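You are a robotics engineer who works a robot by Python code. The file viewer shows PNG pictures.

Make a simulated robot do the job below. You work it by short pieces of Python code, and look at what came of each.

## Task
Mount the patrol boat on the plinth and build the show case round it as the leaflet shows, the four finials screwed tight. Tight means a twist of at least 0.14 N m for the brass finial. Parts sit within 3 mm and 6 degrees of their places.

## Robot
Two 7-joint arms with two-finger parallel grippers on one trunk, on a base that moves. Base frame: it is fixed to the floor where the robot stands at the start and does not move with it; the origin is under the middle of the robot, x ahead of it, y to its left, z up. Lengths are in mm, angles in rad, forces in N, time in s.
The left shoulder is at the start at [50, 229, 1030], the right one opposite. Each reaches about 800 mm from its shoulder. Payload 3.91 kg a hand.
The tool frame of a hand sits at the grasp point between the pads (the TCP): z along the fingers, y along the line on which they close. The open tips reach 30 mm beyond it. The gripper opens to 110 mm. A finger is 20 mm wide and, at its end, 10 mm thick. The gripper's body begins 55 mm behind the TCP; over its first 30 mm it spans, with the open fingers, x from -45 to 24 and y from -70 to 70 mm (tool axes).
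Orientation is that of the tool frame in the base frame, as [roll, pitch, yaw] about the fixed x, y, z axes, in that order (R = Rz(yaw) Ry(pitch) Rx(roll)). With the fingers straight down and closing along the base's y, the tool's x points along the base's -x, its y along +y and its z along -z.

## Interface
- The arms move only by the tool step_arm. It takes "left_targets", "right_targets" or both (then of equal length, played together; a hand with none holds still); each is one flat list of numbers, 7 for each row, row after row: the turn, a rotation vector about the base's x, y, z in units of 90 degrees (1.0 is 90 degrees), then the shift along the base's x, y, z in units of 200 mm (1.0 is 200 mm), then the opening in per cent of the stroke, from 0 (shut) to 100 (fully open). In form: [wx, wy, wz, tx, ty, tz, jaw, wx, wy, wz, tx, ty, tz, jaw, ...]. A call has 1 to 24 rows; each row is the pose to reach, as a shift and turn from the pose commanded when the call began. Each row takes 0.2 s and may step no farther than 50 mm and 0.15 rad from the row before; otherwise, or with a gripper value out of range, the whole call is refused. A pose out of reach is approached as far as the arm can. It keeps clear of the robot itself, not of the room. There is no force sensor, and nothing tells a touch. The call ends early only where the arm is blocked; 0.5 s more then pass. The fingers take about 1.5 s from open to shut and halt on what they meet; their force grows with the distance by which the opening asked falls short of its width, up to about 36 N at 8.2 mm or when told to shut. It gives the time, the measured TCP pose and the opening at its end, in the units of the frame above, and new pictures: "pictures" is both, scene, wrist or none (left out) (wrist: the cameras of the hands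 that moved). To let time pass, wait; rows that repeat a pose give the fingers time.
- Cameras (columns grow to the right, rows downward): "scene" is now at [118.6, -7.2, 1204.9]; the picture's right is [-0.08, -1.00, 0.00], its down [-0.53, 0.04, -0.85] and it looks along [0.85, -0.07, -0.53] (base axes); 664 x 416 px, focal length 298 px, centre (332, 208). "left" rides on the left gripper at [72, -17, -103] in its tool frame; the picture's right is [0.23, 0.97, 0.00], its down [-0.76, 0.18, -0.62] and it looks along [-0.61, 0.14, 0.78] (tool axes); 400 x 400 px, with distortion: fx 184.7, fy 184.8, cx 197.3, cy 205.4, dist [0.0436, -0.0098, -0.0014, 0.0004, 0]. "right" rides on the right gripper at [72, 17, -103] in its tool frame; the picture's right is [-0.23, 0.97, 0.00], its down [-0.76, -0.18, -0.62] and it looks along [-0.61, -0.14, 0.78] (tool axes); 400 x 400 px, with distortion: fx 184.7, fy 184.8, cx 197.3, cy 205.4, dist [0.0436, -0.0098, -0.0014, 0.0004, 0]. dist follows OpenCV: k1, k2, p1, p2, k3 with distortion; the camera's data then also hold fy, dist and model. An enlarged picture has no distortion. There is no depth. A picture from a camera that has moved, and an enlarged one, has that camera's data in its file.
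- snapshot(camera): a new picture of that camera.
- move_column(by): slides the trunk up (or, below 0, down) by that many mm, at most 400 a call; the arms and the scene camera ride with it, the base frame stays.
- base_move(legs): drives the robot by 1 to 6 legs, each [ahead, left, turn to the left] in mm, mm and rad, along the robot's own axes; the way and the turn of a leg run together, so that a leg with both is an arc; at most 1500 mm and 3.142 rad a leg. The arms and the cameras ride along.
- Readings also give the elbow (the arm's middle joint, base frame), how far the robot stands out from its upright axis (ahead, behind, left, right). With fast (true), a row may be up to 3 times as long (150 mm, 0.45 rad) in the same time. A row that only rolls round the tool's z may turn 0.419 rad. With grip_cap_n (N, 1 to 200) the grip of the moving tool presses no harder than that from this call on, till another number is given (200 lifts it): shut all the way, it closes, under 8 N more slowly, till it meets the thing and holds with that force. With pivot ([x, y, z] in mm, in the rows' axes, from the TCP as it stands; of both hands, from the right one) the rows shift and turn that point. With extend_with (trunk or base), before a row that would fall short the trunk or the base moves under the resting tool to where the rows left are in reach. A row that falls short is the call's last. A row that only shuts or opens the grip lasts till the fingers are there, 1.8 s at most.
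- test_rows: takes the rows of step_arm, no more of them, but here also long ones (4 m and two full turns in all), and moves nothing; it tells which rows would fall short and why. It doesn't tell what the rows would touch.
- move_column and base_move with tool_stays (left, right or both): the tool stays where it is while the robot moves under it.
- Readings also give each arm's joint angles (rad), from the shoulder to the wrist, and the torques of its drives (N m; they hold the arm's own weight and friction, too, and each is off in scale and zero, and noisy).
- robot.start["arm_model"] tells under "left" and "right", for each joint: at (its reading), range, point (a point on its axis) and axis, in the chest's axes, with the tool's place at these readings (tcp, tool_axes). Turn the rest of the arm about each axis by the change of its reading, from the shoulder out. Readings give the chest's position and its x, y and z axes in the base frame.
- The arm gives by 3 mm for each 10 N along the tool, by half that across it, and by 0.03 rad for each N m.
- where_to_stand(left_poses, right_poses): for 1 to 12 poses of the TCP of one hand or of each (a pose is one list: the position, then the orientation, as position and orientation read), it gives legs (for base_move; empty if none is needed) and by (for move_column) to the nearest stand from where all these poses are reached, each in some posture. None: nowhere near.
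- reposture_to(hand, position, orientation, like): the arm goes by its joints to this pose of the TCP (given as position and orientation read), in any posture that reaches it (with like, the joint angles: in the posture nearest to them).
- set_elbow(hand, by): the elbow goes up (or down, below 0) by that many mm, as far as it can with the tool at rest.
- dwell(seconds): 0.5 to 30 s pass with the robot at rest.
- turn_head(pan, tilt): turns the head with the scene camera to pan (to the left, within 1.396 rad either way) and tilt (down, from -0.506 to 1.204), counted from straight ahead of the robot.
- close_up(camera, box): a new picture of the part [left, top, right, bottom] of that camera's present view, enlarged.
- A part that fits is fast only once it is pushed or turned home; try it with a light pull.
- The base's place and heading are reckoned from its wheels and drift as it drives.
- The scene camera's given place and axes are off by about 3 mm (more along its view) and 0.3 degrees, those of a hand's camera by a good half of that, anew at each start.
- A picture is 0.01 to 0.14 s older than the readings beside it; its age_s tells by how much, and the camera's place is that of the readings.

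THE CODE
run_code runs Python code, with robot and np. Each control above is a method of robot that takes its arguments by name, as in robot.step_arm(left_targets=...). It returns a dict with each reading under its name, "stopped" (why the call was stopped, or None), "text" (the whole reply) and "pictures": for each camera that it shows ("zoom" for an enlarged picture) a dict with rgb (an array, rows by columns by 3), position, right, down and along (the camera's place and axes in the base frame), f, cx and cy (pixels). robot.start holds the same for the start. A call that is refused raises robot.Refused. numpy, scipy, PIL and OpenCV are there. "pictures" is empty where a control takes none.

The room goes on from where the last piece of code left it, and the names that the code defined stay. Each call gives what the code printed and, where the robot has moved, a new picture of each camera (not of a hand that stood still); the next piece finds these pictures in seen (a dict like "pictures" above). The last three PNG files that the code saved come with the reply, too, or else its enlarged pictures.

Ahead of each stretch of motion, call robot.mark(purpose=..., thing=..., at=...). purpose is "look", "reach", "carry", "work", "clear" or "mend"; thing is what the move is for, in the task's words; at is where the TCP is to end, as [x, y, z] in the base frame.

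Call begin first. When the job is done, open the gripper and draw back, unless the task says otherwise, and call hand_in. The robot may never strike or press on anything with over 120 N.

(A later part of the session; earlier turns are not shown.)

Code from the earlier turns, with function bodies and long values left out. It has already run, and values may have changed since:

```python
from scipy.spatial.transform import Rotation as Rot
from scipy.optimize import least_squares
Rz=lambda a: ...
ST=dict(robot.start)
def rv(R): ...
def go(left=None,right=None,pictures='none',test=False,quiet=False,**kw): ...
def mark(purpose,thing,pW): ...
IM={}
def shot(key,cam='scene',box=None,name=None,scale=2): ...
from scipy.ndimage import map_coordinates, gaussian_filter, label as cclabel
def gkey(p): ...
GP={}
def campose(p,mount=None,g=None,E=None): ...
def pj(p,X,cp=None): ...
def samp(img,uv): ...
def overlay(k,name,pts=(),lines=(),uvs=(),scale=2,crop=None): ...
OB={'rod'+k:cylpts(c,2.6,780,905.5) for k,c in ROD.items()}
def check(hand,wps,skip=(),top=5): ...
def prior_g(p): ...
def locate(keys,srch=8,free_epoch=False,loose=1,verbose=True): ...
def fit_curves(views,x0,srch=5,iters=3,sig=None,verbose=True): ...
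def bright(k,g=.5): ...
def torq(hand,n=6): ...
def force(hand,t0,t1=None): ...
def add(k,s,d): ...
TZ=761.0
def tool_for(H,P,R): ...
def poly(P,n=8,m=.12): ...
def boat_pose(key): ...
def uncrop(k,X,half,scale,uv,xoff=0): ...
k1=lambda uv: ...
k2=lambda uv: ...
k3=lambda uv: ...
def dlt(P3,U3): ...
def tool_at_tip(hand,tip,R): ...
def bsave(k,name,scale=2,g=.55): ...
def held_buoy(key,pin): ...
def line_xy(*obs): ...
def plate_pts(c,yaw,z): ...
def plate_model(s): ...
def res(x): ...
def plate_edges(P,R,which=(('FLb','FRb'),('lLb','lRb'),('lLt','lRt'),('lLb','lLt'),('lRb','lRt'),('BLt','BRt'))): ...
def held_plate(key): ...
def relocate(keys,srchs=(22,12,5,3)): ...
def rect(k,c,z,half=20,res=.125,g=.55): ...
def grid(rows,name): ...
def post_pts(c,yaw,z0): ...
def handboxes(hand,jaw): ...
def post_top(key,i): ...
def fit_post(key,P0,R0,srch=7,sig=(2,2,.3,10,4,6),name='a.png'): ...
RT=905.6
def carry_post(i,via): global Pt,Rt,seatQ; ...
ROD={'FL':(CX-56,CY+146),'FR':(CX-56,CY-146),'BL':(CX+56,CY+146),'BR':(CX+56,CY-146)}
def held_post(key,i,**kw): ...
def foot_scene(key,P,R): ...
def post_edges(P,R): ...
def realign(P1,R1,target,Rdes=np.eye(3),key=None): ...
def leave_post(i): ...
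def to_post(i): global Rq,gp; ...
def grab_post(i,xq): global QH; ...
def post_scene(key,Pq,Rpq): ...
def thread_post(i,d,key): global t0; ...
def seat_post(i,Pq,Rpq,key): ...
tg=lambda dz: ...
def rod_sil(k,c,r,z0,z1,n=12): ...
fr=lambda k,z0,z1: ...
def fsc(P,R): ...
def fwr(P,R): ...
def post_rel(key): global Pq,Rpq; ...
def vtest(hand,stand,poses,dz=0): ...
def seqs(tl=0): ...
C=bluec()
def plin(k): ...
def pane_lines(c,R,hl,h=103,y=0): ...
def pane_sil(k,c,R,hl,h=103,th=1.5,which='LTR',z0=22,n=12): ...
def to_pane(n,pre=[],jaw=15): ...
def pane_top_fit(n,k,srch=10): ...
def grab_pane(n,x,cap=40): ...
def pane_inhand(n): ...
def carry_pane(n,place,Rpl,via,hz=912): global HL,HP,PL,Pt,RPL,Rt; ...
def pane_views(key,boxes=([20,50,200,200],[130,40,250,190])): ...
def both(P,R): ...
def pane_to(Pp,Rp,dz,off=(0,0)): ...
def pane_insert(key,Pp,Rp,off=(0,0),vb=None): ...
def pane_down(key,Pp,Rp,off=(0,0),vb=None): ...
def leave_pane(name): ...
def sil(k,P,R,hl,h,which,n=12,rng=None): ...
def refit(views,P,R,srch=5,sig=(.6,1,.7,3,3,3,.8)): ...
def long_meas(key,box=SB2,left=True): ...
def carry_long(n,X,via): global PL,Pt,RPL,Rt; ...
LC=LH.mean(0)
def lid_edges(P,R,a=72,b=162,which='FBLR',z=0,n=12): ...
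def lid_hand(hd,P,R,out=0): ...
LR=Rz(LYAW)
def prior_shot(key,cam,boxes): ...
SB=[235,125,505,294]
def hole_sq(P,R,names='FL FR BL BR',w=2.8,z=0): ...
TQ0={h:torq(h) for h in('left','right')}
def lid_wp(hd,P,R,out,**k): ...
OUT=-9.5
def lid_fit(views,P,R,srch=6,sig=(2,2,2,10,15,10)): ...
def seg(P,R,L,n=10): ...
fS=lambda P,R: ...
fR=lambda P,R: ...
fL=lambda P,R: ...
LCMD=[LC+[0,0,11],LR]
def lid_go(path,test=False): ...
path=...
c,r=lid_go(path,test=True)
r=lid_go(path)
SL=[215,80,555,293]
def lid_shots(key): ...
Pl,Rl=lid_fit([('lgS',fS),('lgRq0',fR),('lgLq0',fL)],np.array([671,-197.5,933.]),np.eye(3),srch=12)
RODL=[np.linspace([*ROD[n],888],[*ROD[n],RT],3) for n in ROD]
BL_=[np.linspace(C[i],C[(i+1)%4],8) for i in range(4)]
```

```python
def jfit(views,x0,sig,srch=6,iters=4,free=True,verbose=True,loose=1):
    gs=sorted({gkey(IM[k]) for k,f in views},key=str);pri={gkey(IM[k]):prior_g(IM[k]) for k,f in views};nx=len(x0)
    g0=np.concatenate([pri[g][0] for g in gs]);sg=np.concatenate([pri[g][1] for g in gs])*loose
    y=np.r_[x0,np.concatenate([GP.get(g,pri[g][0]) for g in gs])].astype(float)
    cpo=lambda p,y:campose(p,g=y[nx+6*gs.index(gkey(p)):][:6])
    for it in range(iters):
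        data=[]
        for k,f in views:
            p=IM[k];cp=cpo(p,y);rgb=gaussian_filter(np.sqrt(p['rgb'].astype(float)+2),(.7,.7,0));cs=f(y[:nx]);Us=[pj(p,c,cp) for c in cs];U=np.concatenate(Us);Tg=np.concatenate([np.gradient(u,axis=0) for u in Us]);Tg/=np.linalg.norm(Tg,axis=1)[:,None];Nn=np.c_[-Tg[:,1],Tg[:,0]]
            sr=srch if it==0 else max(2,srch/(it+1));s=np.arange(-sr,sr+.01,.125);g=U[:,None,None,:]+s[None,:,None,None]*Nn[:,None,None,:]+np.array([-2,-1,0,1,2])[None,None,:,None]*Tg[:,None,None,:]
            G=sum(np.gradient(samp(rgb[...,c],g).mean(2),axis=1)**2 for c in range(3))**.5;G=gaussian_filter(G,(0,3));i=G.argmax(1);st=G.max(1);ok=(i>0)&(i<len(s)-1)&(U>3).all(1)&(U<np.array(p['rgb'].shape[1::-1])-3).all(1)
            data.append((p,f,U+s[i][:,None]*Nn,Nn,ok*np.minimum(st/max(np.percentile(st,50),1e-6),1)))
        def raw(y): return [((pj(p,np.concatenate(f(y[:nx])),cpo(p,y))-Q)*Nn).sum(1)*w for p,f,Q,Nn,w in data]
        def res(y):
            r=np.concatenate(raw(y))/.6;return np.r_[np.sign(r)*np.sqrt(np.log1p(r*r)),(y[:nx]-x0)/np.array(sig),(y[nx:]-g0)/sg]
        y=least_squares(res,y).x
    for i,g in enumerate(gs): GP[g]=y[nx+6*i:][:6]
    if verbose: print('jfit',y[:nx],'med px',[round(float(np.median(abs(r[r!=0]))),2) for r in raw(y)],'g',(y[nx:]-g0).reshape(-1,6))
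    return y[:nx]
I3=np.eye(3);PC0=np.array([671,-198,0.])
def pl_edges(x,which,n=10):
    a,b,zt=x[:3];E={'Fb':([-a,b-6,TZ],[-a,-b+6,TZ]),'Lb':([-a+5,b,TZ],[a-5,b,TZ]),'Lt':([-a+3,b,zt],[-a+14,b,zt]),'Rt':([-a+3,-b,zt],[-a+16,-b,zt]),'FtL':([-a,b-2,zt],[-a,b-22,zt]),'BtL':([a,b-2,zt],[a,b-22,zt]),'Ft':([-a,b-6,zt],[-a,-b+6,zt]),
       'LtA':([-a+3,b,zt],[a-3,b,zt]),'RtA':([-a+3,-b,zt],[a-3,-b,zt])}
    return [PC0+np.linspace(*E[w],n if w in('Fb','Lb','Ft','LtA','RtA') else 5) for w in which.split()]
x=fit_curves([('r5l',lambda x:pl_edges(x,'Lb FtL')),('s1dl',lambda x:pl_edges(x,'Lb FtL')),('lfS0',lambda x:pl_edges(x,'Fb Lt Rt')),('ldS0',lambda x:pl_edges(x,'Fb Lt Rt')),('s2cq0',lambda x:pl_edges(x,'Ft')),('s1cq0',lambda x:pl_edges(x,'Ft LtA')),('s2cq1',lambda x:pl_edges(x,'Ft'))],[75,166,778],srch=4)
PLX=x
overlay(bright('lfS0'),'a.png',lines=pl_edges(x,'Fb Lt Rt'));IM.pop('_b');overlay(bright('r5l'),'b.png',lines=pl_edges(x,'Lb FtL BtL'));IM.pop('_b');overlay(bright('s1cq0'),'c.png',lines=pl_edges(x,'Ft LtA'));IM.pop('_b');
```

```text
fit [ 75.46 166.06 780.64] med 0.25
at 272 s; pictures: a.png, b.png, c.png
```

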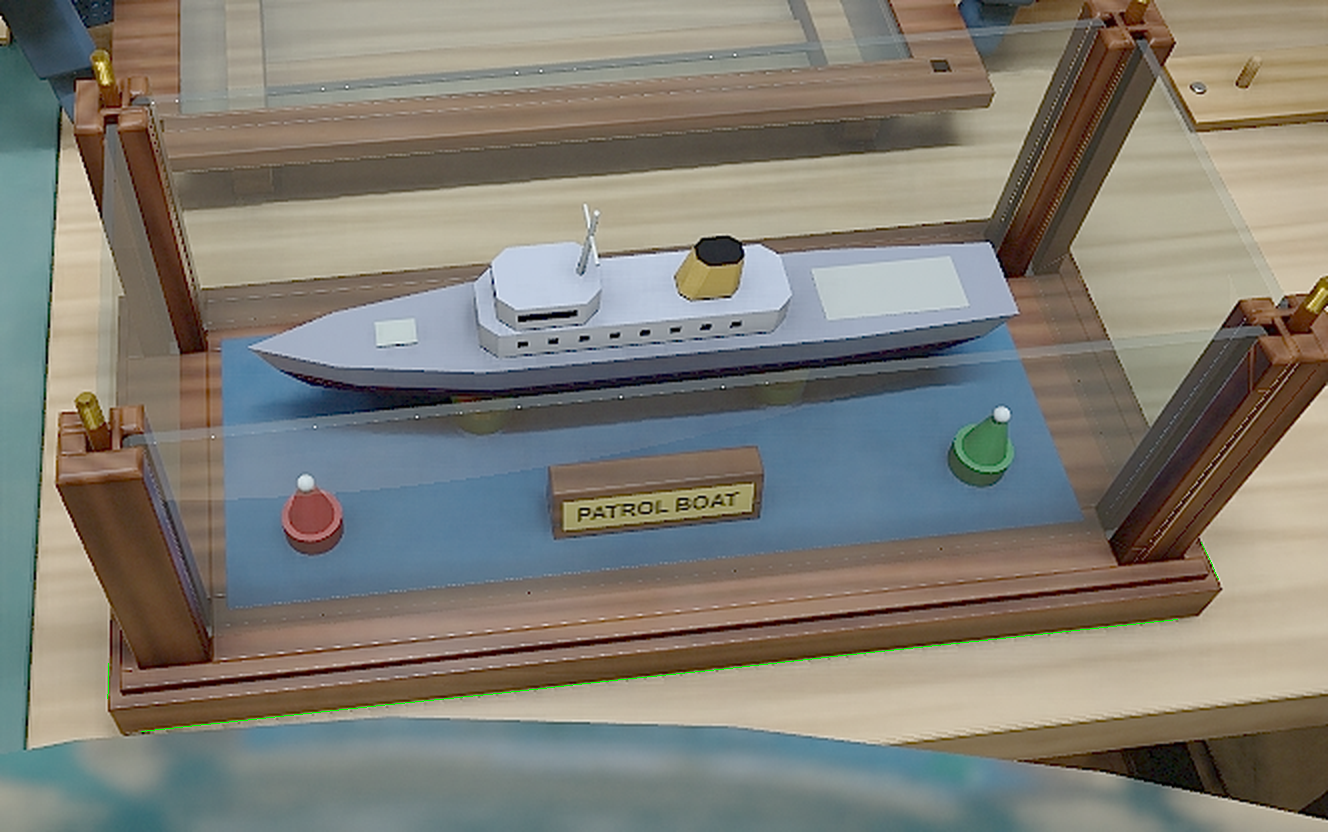

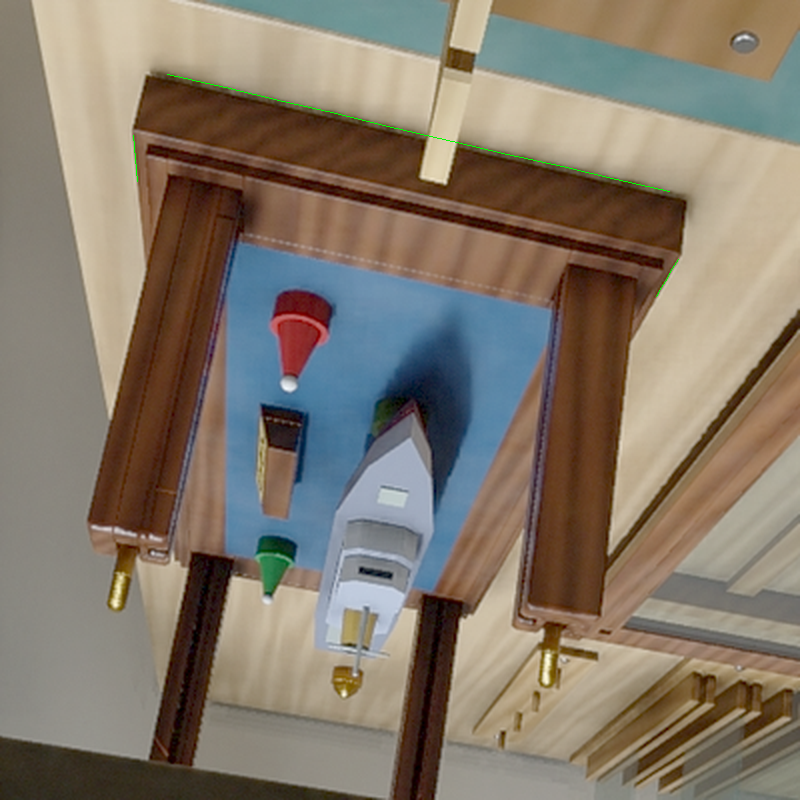

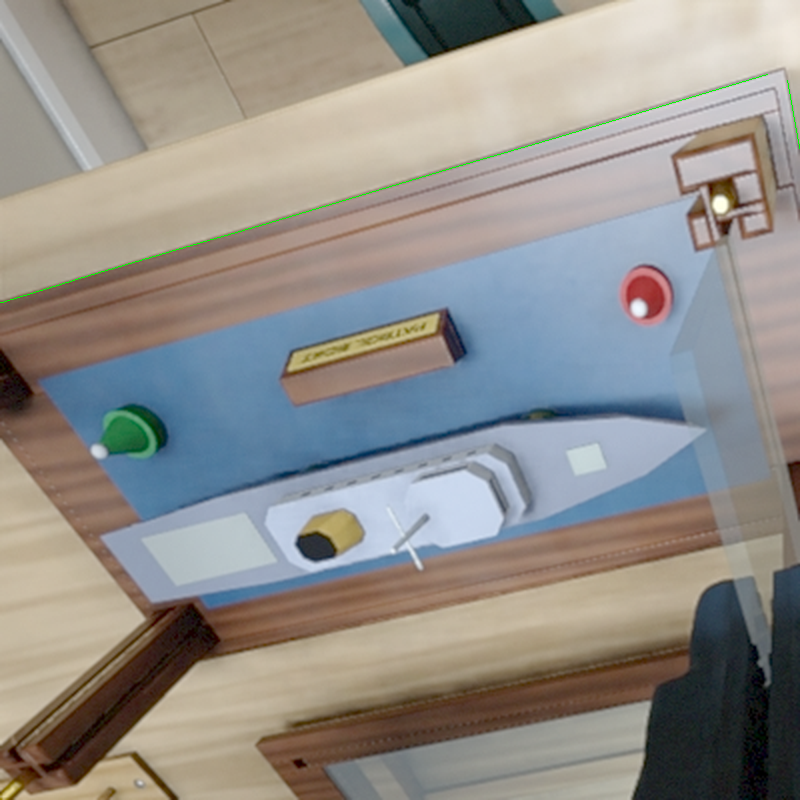

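```python
def post_sil(k,n,side,z0=795,z1=878,off=(0,0),m=8):
    o=campose(IM[k])[0];c=np.array(ROD[n],float);V=np.array([[a,b] for a in(-10,10) for b in(-10,10)],float);d=c-o[:2];d/=np.linalg.norm(d)
    w=(V+c-o[:2]);ang=np.arctan2(d[0]*w[:,1]-d[1]*w[:,0],w@d);v=V[ang.argmax() if side=='l' else ang.argmin()]
    z=np.linspace(z0,z1,m);return [np.c_[np.outer(np.ones(m),c+v)+np.outer((z-780)/107,off),z]]
def blue_c(i,u0=.08,u1=.92,n=10): return [np.linspace(C[i]+(C[(i+1)%4]-C[i])*u0,C[i]+(C[(i+1)%4]-C[i])*u1,n)]
print(C)
def lid_joint(key,P,R,srch=6,rods=True,show=True):
    mk=lambda x:(P+x[:3],Rot.from_rotvec(x[3:6]/1000).as_matrix()@R);a=lambda x:72+x[6];b=lambda x:162+x[7];h=lambda x:-8-x[8]
    def ed(x,L,n=10): return seg(*mk(x),L,n)
    stS=lambda k,x:pl_edges(PLX,'Fb Lt Rt')+post_sil(k,'FL','l',off=x[9:11],z1=860)+post_sil(k,'FR','r',off=x[11:13],z1=860)
    lS=lambda x:ed(x,[([a(x),150,0],[a(x),-150,0]),([-66,b(x),0],[66,b(x),0]),([-66,-b(x),0],[66,-b(x),0]),([-a(x),120,h(x)],[-a(x),-120,h(x)])],16)
    kL=key+'Lq0';kR=key+'Rq0'
    fLj=lambda x:pl_edges(PLX,'Lb FtL BtL')+post_sil(kL,'FL','r',off=x[9:11],z0=815)+post_sil(kL,'BL','l',off=x[13:15],z0=820,z1=872)+ed(x,[([-70,b(x),h(x)],[-58,b(x),h(x)]),([-18,b(x),h(x)],[22,b(x),h(x)]),([-70,b(x),0],[-52,b(x),0]),([-18,b(x),0],[22,b(x),0]),([-a(x),158,0],[-a(x),135,0]),([a(x),159,0],[a(x),148,0])],7)
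    fRj=lambda x:blue_c(1,.35,.92,8)+blue_c(2,.03,.3,8)+blue_c(0,.7,.97,8)+ed(x,[([-66,-b(x),0],[66,-b(x),0]),([a(x),-158,0],[a(x),-95,0]),([-a(x),-158,0],[-a(x),-135,0])],10)
    V=[('lfS0',lambda x:stS('lfS0',x)+blue_c(0)+blue_c(1,.1,.6)+blue_c(3)),(key+'S0',lambda x:stS(key+'S0',x)),(key+'S',lambda x:stS(key+'S',x)+lS(x)),(kL,fLj),(kR,fRj)]
    x=jfit(V,np.zeros(15),[2,2,2,10,15,10,.3,.3,.3]+[.4]*6,srch=srch);P1,R1=mk(x)
    print('lid',P1,rv(R1)*1000)
    for n in ROD:
        c=P1+R1@[-56 if n[0]=='F' else 56,146 if n[1]=='L' else -146,-8];print('  hole',n,(c-[*ROD[n],RT]).round(2))
    if show:
        for (k,f),nm in zip(V[2:],('c.png','a.png','b.png')):
            overlay(bright(k,.6),nm,lines=f(x)+hole_sq(P1,R1,w=3.05)+RODL,scale=2);IM.pop('_b')
    return P1,R1
Pl,Rl=lid_joint('lg',Pl,Rl)
```

```text
[[ 620.99  -66.94  784.35]
 [ 620.99 -329.06  784.35]
 [ 721.01 -329.06  784.35]
 [ 721.01  -66.94  784.35]]
jfit [-0.18 -0.25 -0.32 -0.34 -1.01  1.67  0.05  0.31 -0.46 -0.13  0.42  0.32  0.25  0.38  0.3 ] med px [0.13, 0.12, 0.13, 0.12, 0.16] g [[-0.41 -0.11 -0.16  0.94 -0.76 -0.11]
 [-0.08  0.39 -0.17 -0.19  0.21 -0.01]
 [-0.32  0.33  0.43 -0.2  -0.16  0.03]
 [-0.16  0.09  0.25 -0.47 -0.61  0.82]]
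lid [ 670.66 -197.98  934.63] [-5.91 -1.09  6.68]
  hole FL [-1.3  -0.41 20.11]
  hole FR [ 0.65 -0.4  21.84]
  hole BL [-1.31  0.34 20.23]
  hole BR [ 0.64  0.35 21.96]
at 272 s; pictures: c.png, a.png, b.png
```

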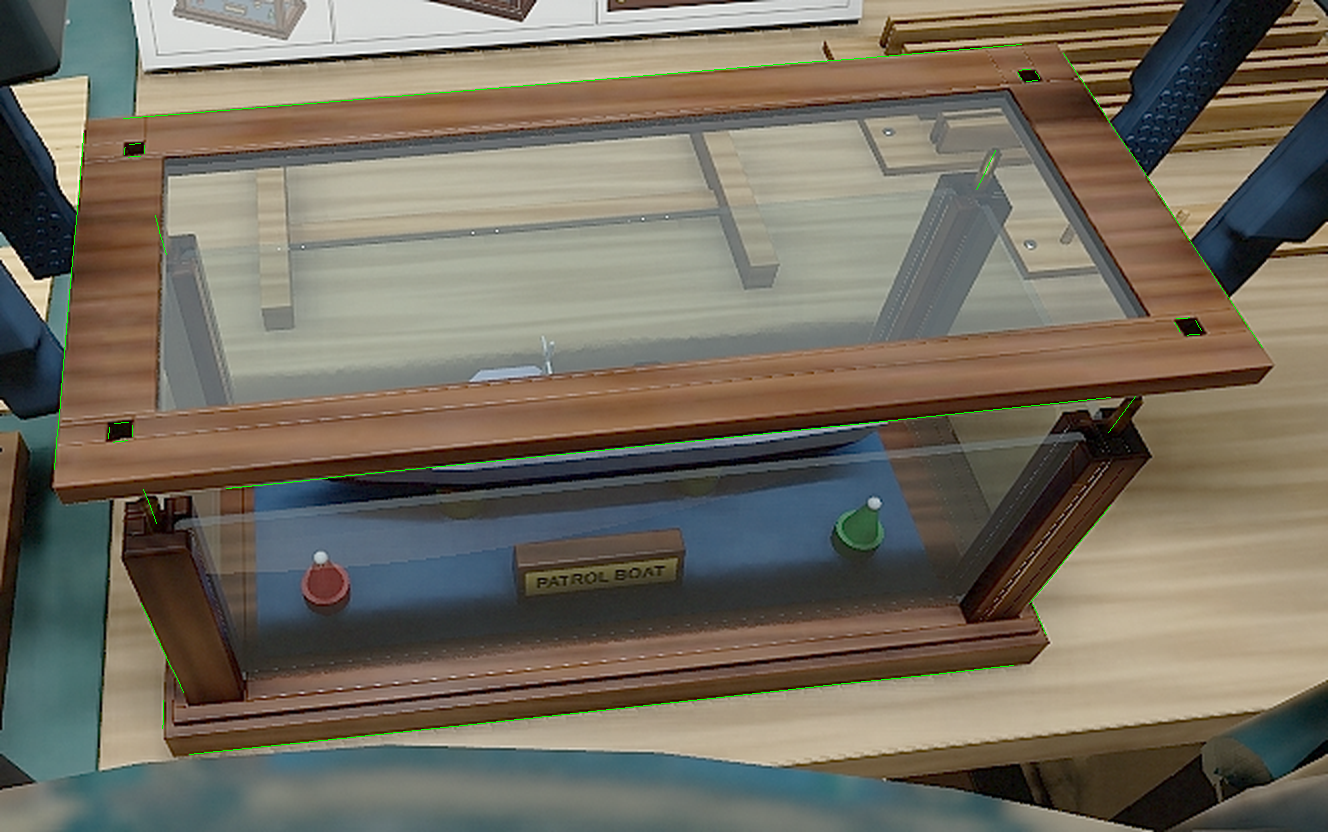

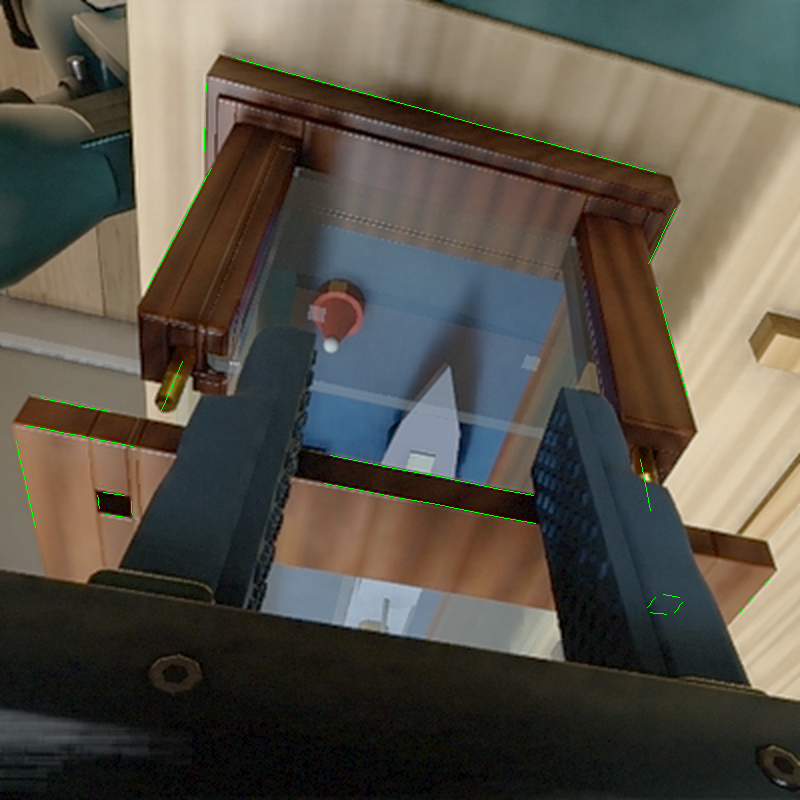

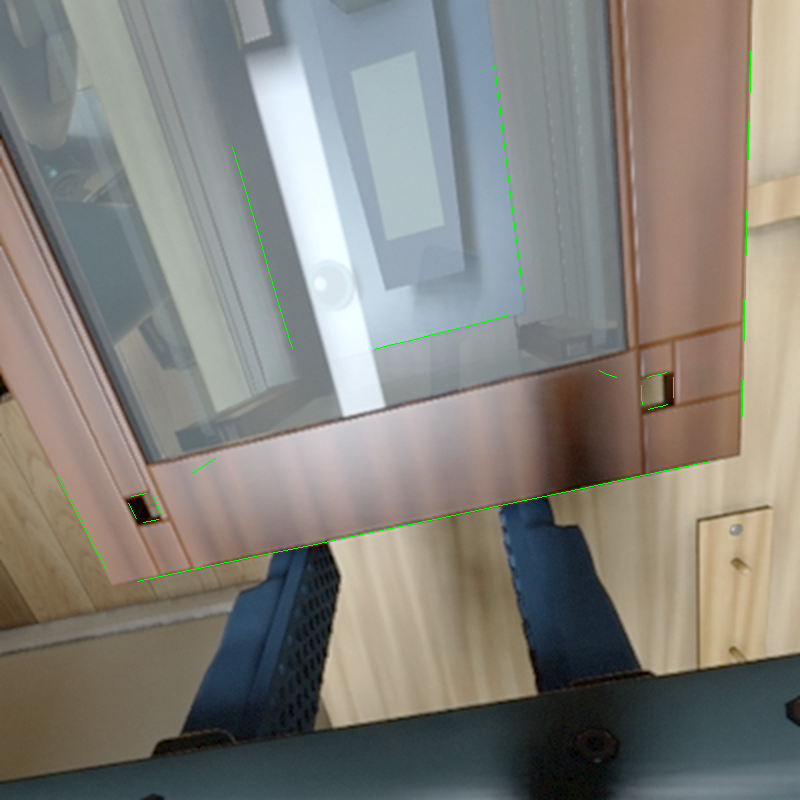

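```python
def lid_cmd(Pl,Rl,z,off=(0,0),gain=1):
    """commanded lid pose that puts the underside at height z"""
    d=np.array([671+off[0],-198+off[1],z+7.6])-Pl;d[:2]*=gain
    return LCMD[0]+d,Rot.from_rotvec(-rv(Rl)*gain).as_matrix()@LCMD[1]
mark('work','lid',lid_hand('right',np.array([671,-198,895.]),I3)[0])
a,Ra=lid_cmd(Pl,Rl,RT+2.6)
lid_go([(a,Ra,dict(v=5))])
TQ1={h:torq(h) for h in('left','right')}
lid_shots('lh');Pl,Rl=lid_joint('lh',np.array([671,-198,RT+10.2]),I3,srch=9)
```

```text
left W [671.5  -23.54 929.  ] err [ 2.04  9.58 -0.38] rot err [28.1   6.32 -4.77] width 44.7 
  q [1.82, 0.351, -1.595, 1.859, 1.883, -1.403, -0.374] elbowW [ 547.  283. 1115.] chest z 1040.2 t 273.5
right W [ 669.57 -373.83  924.  ] err [ 0.43 -7.82 -3.9 ] rot err [-28.92   0.55  -2.99] width 43.7 
  q [1.436, 1.789, -1.152, 2.379, -1.223, 1.599, -0.639] elbowW [ 476. -631. 1055.] chest z 1040.2 t 273.5
tool by vision [671.82 -23.49 929.33] minus cmd [ 2.35  9.63 -0.04] rot [29.13  5.88 -3.96]
tool by vision [ 669.4  -374.03  924.38] minus cmd [ 0.26 -8.01 -3.53] rot [-28.2    0.95  -4.02]
locate ['lhS0', 'lhS'] n 20 edges [ 0 10  0 10] rms 0.09 g-g0 [-0.25  0.19  0.23 -0.36 -0.66  0.22]
jfit [ 0.44 -0.49  0.07  5.36  2.39 -4.77 -0.03  0.32 -0.46 -0.07  0.44  0.32  0.25  0.43  0.33] med px [0.13, 0.11, 0.13, 0.13, 0.15] g [[-0.35 -0.26 -0.1   1.15 -0.54 -0.11]
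 [-0.29  0.17 -0.24 -0.04 -0.03 -0.28]
 [-0.41  0.43  0.32  0.02 -0.1   0.18]
 [-0.16  0.09  0.25 -0.47 -0.62  0.83]]
lid [ 671.44 -198.49  915.87] [ 5.36  2.39 -4.77]
  hole FL [ 1.12 -0.19  3.19]
  hole FR [-0.28 -0.18  1.62]
  hole BL [ 1.12 -0.72  2.92]
  hole BR [-0.28 -0.71  1.36]
at 274 s; pictures: scene, right, left, c.png, a.png, b.png
```

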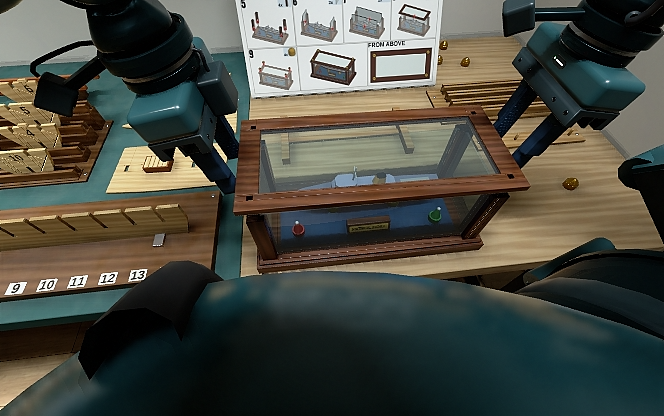

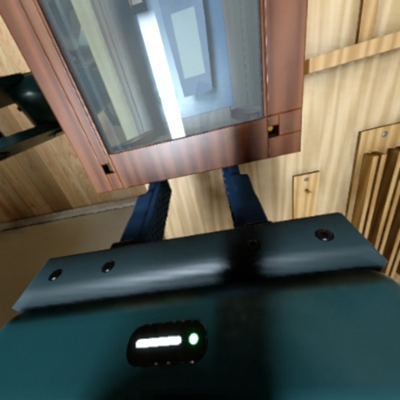

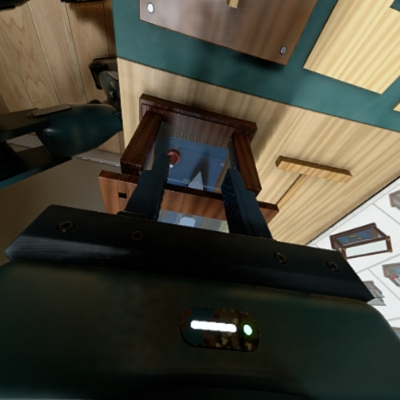

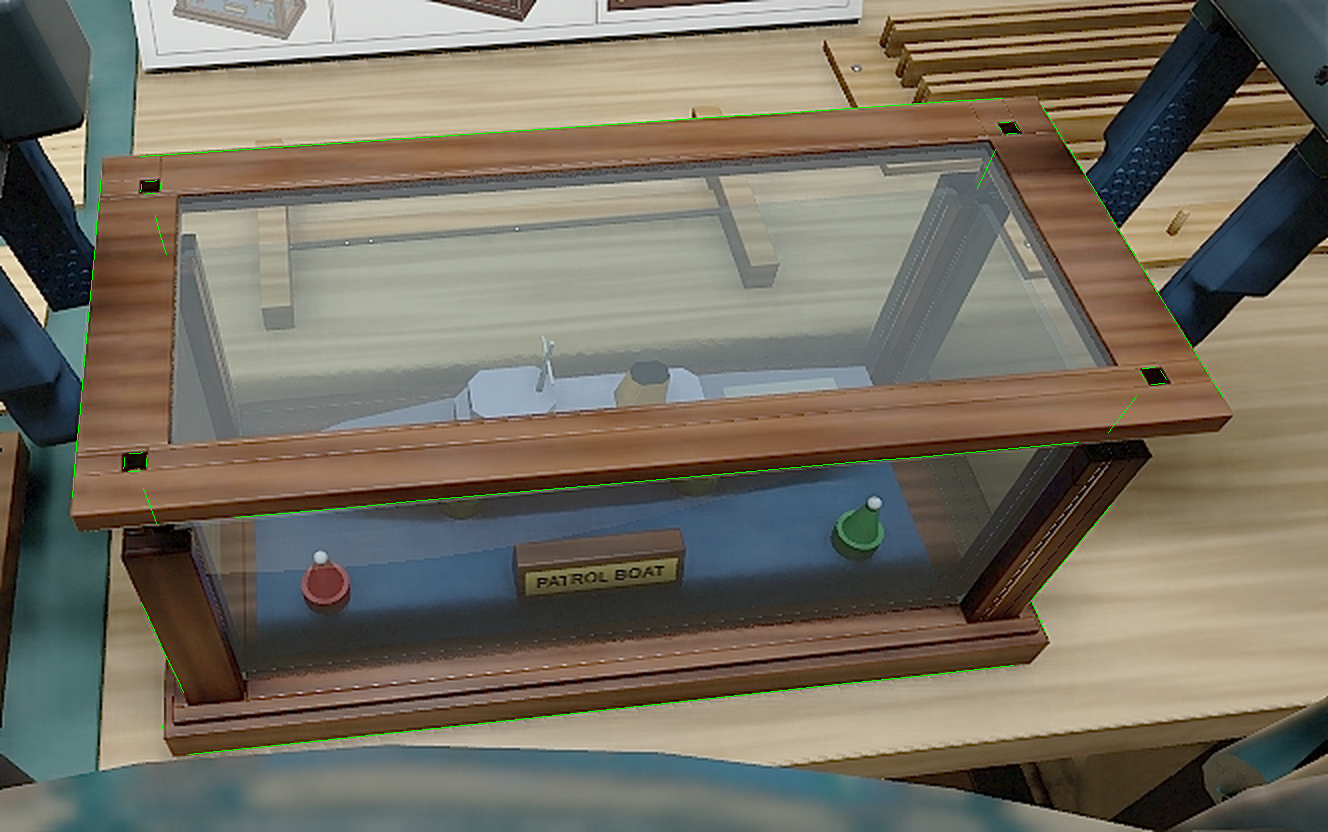

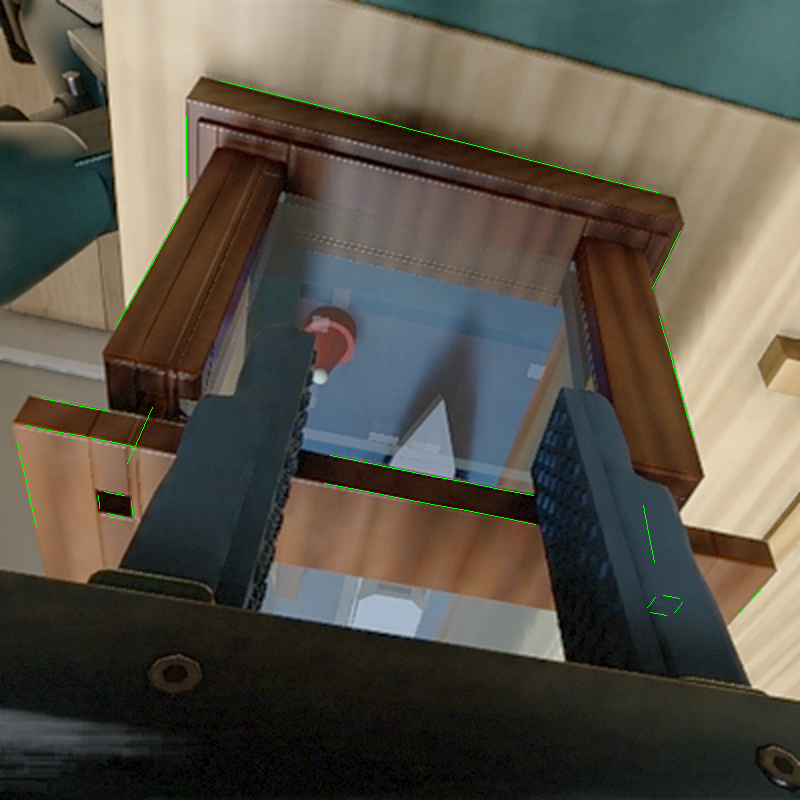

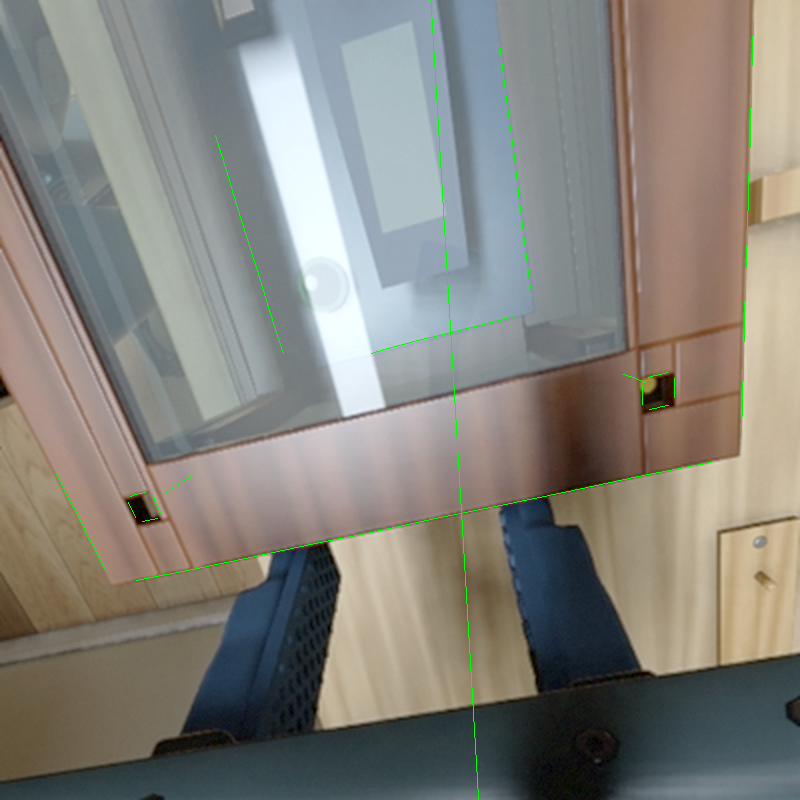

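```python
a,Ra=lid_cmd(Pl,Rl,RT+1.2,gain=.65);b,_=lid_cmd(Pl,Rl,RT-4.5,gain=.65)
lid_go([(a,Ra,dict(v=1,rnd=0)),(b,Ra,dict(v=2))])
for h in('left','right'): force(h,TQ1[h])
lid_shots('li');Pl,Rl=lid_joint('li',np.array([671,-198,RT+3.3]),I3,srch=9)
```

```text
left W [669.13 -22.4  921.6 ] err [ 0.49 10.36 -0.02] rot err [29.56  4.04 -3.11] width 44.7 
  q [1.806, 0.358, -1.606, 1.876, 1.862, -1.386, -0.363] elbowW [ 549.  286. 1109.] chest z 1040.2 t 275.1
right W [ 670.12 -373.06  918.4 ] err [ 0.77 -7.4  -2.91] rot err [-26.43   1.04  -3.31] width 43.7 
  q [1.424, 1.794, -1.164, 2.386, -1.241, 1.578, -0.648] elbowW [ 475. -632. 1054.] chest z 1040.2 t 275.1
dtau [ 0.05  0.46  0.35  0.3   0.01  0.03 -0.14] force by hand [-0.12 -0.02  0.68]
dtau [ 0.08 -0.21 -0.21 -0.3   0.06 -0.07  0.15] force by hand [ 0.08  0.42 -0.01]
tool by vision [669.45 -22.72 920.89] minus cmd [ 0.81 10.03 -0.74] rot [30.15  4.25 -2.67]
tool by vision [ 669.43 -373.78  918.98] minus cmd [ 0.08 -8.12 -2.33] rot [-24.64   0.82  -3.75]
locate ['liS0', 'liS'] n 22 edges [ 0 10  4  8] rms 0.28 g-g0 [-0.27 -0.2   0.54  0.62 -0.88  0.08]
jfit [-0.26 -0.11  0.05 -2.67 -1.    0.76 -0.    0.35 -0.46 -0.06  0.45  0.32  0.25  0.4   0.31] med px [0.14, 0.12, 0.12, 0.14, 0.13] g [[ 0.09  0.13  0.29  0.51 -0.09  0.07]
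 [-0.1   0.   -0.16  0.09  0.11 -0.1 ]
 [-0.38  0.38  0.29 -0.01 -0.15  0.3 ]
 [-0.15  0.09  0.26 -0.48 -0.62  0.8 ]]
lid [ 670.74 -198.11  908.95] [-2.67 -1.    0.76]
  hole FL [-0.36 -0.18 -5.09]
  hole FR [-0.14 -0.18 -4.31]
  hole BL [-0.36 -0.09 -4.98]
  hole BR [-0.14 -0.09 -4.2 ]
at 275 s; pictures: scene, right, left, c.png, a.png, b.png
```

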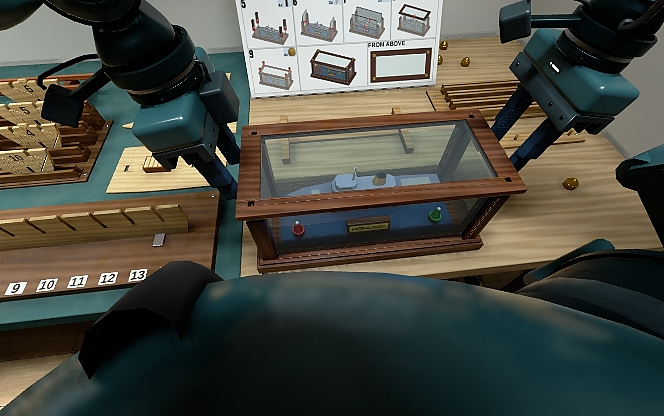

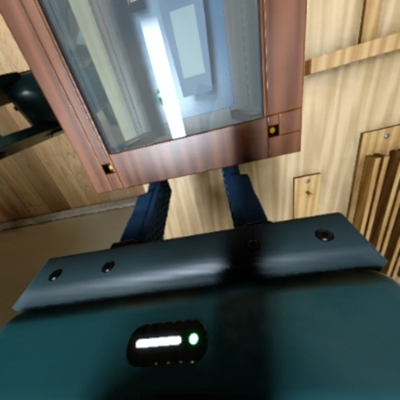

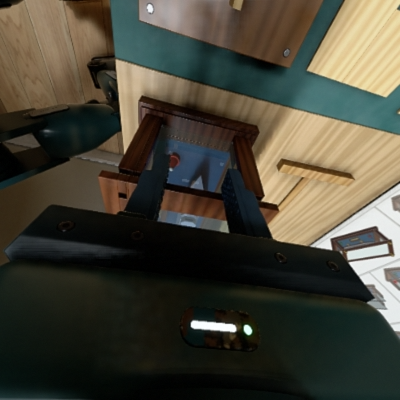

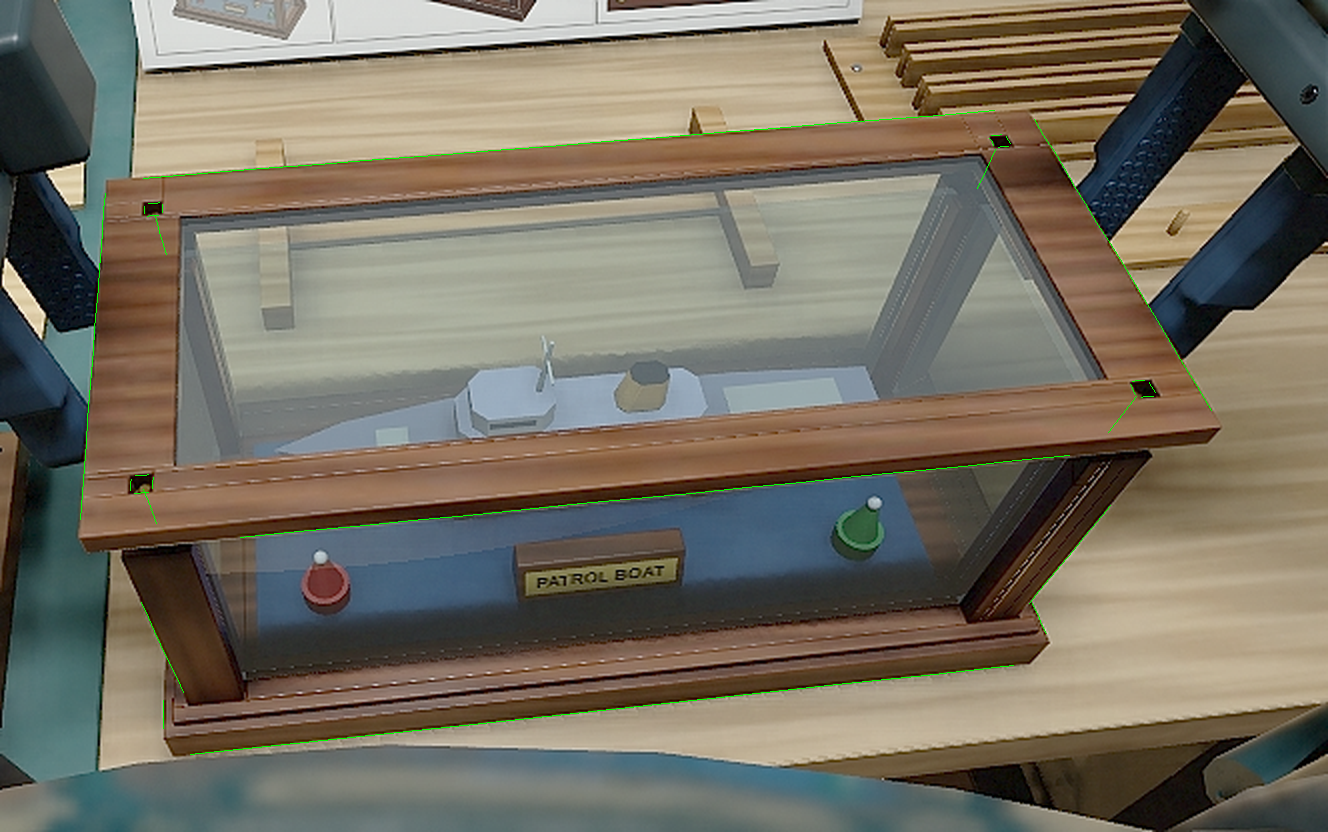

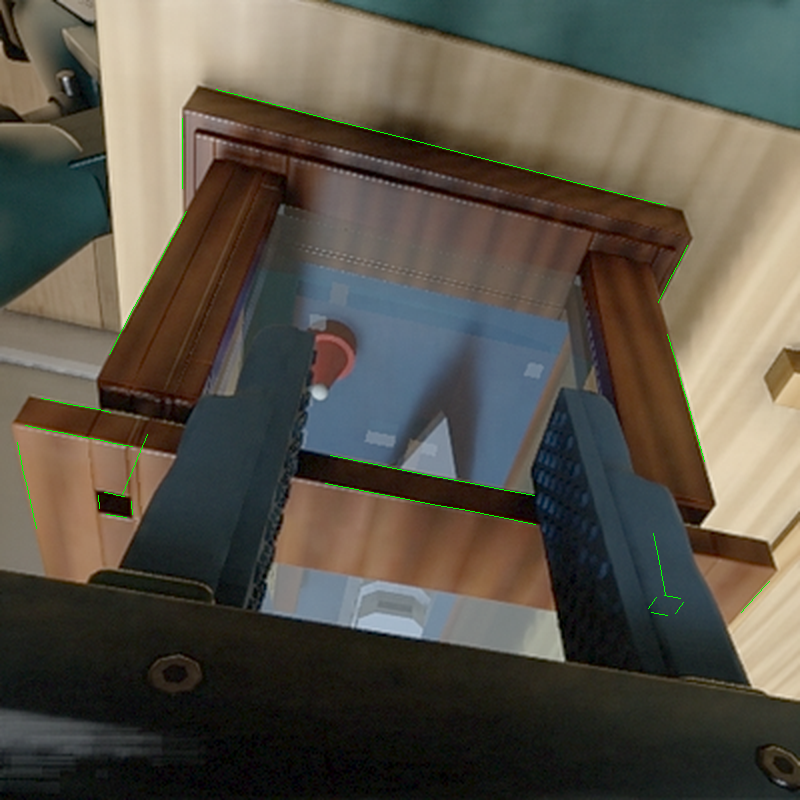

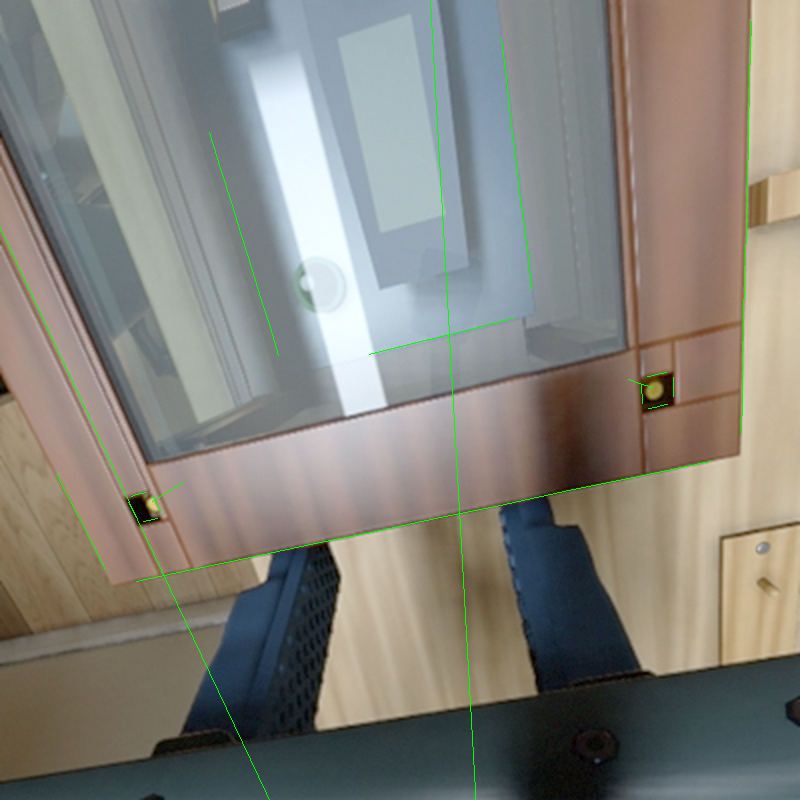

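```python
a,Ra=lid_cmd(Pl,Rl,891,gain=.5)
lid_go([(a,Ra,dict(v=2.5))])
Fs=[force(h,TQ1[h]) for h in('left','right')]
lid_shots('lj');Pl,Rl=lid_joint('lj',np.array([671,-198,899.5]),I3,srch=12)
```

```text
left W [670.04 -23.2  908.9 ] err [ 1.2   9.52 -2.59] rot err [28.23  3.5  -4.73] width 44.7 
  q [1.787, 0.356, -1.62, 1.878, 1.838, -1.37, -0.365] elbowW [ 547.  286. 1105.] chest z 1040.2 t 276.6
right W [ 670.4  -372.83  907.7 ] err [ 0.98 -7.21 -3.03] rot err [-26.77  -1.58  -4.36] width 43.5 
  q [1.403, 1.805, -1.192, 2.396, -1.271, 1.539, -0.654] elbowW [ 472. -633. 1059.] chest z 1040.2 t 276.6
dtau [ 0.16  0.4   0.43  0.35 -0.01  0.07 -0.05] force by hand [ 0.01 -0.18  0.82]
dtau [ 0.   -0.77 -0.04  0.29  0.14  0.05  0.16] force by hand [-0.72  0.4  -0.14]
tool by vision [670.27 -22.93 908.57] minus cmd [ 1.43  9.78 -2.92] rot [28.86  4.33 -3.32]
tool by vision [ 669.98 -373.02  907.33] minus cmd [ 0.56 -7.41 -3.4 ] rot [-25.5   -0.19  -5.7 ]
locate ['ljS0', 'ljS'] n 16 edges [0 6 4 6] rms 0.32 g-g0 [-0.27 -0.19  0.58  0.55 -0.94  0.03]
jfit [ 0.05  0.06 -1.83 -3.94 -1.05 -1.8  -0.08  0.31 -0.37 -0.13  0.42  0.34  0.27  0.3   0.23] med px [0.13, 0.12, 0.13, 0.13, 0.12] g [[ 0.02  0.45 -0.31  0.43 -0.24  0.04]
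 [-0.58  0.71 -0.08 -0.49 -0.25 -0.5 ]
 [-0.39  0.37  0.32 -0.05 -0.15  0.21]
 [-0.17  0.09  0.26 -0.49 -0.61  0.78]]
lid [ 671.05 -197.94  897.67] [-3.94 -1.05 -1.8 ]
  hole FL [  0.32   0.12 -16.56]
  hole FR [ -0.2    0.13 -15.41]
  hole BL [  0.32  -0.08 -16.44]
  hole BR [ -0.2   -0.07 -15.29]
at 277 s; pictures: scene, right, left, c.png, a.png, b.png
```

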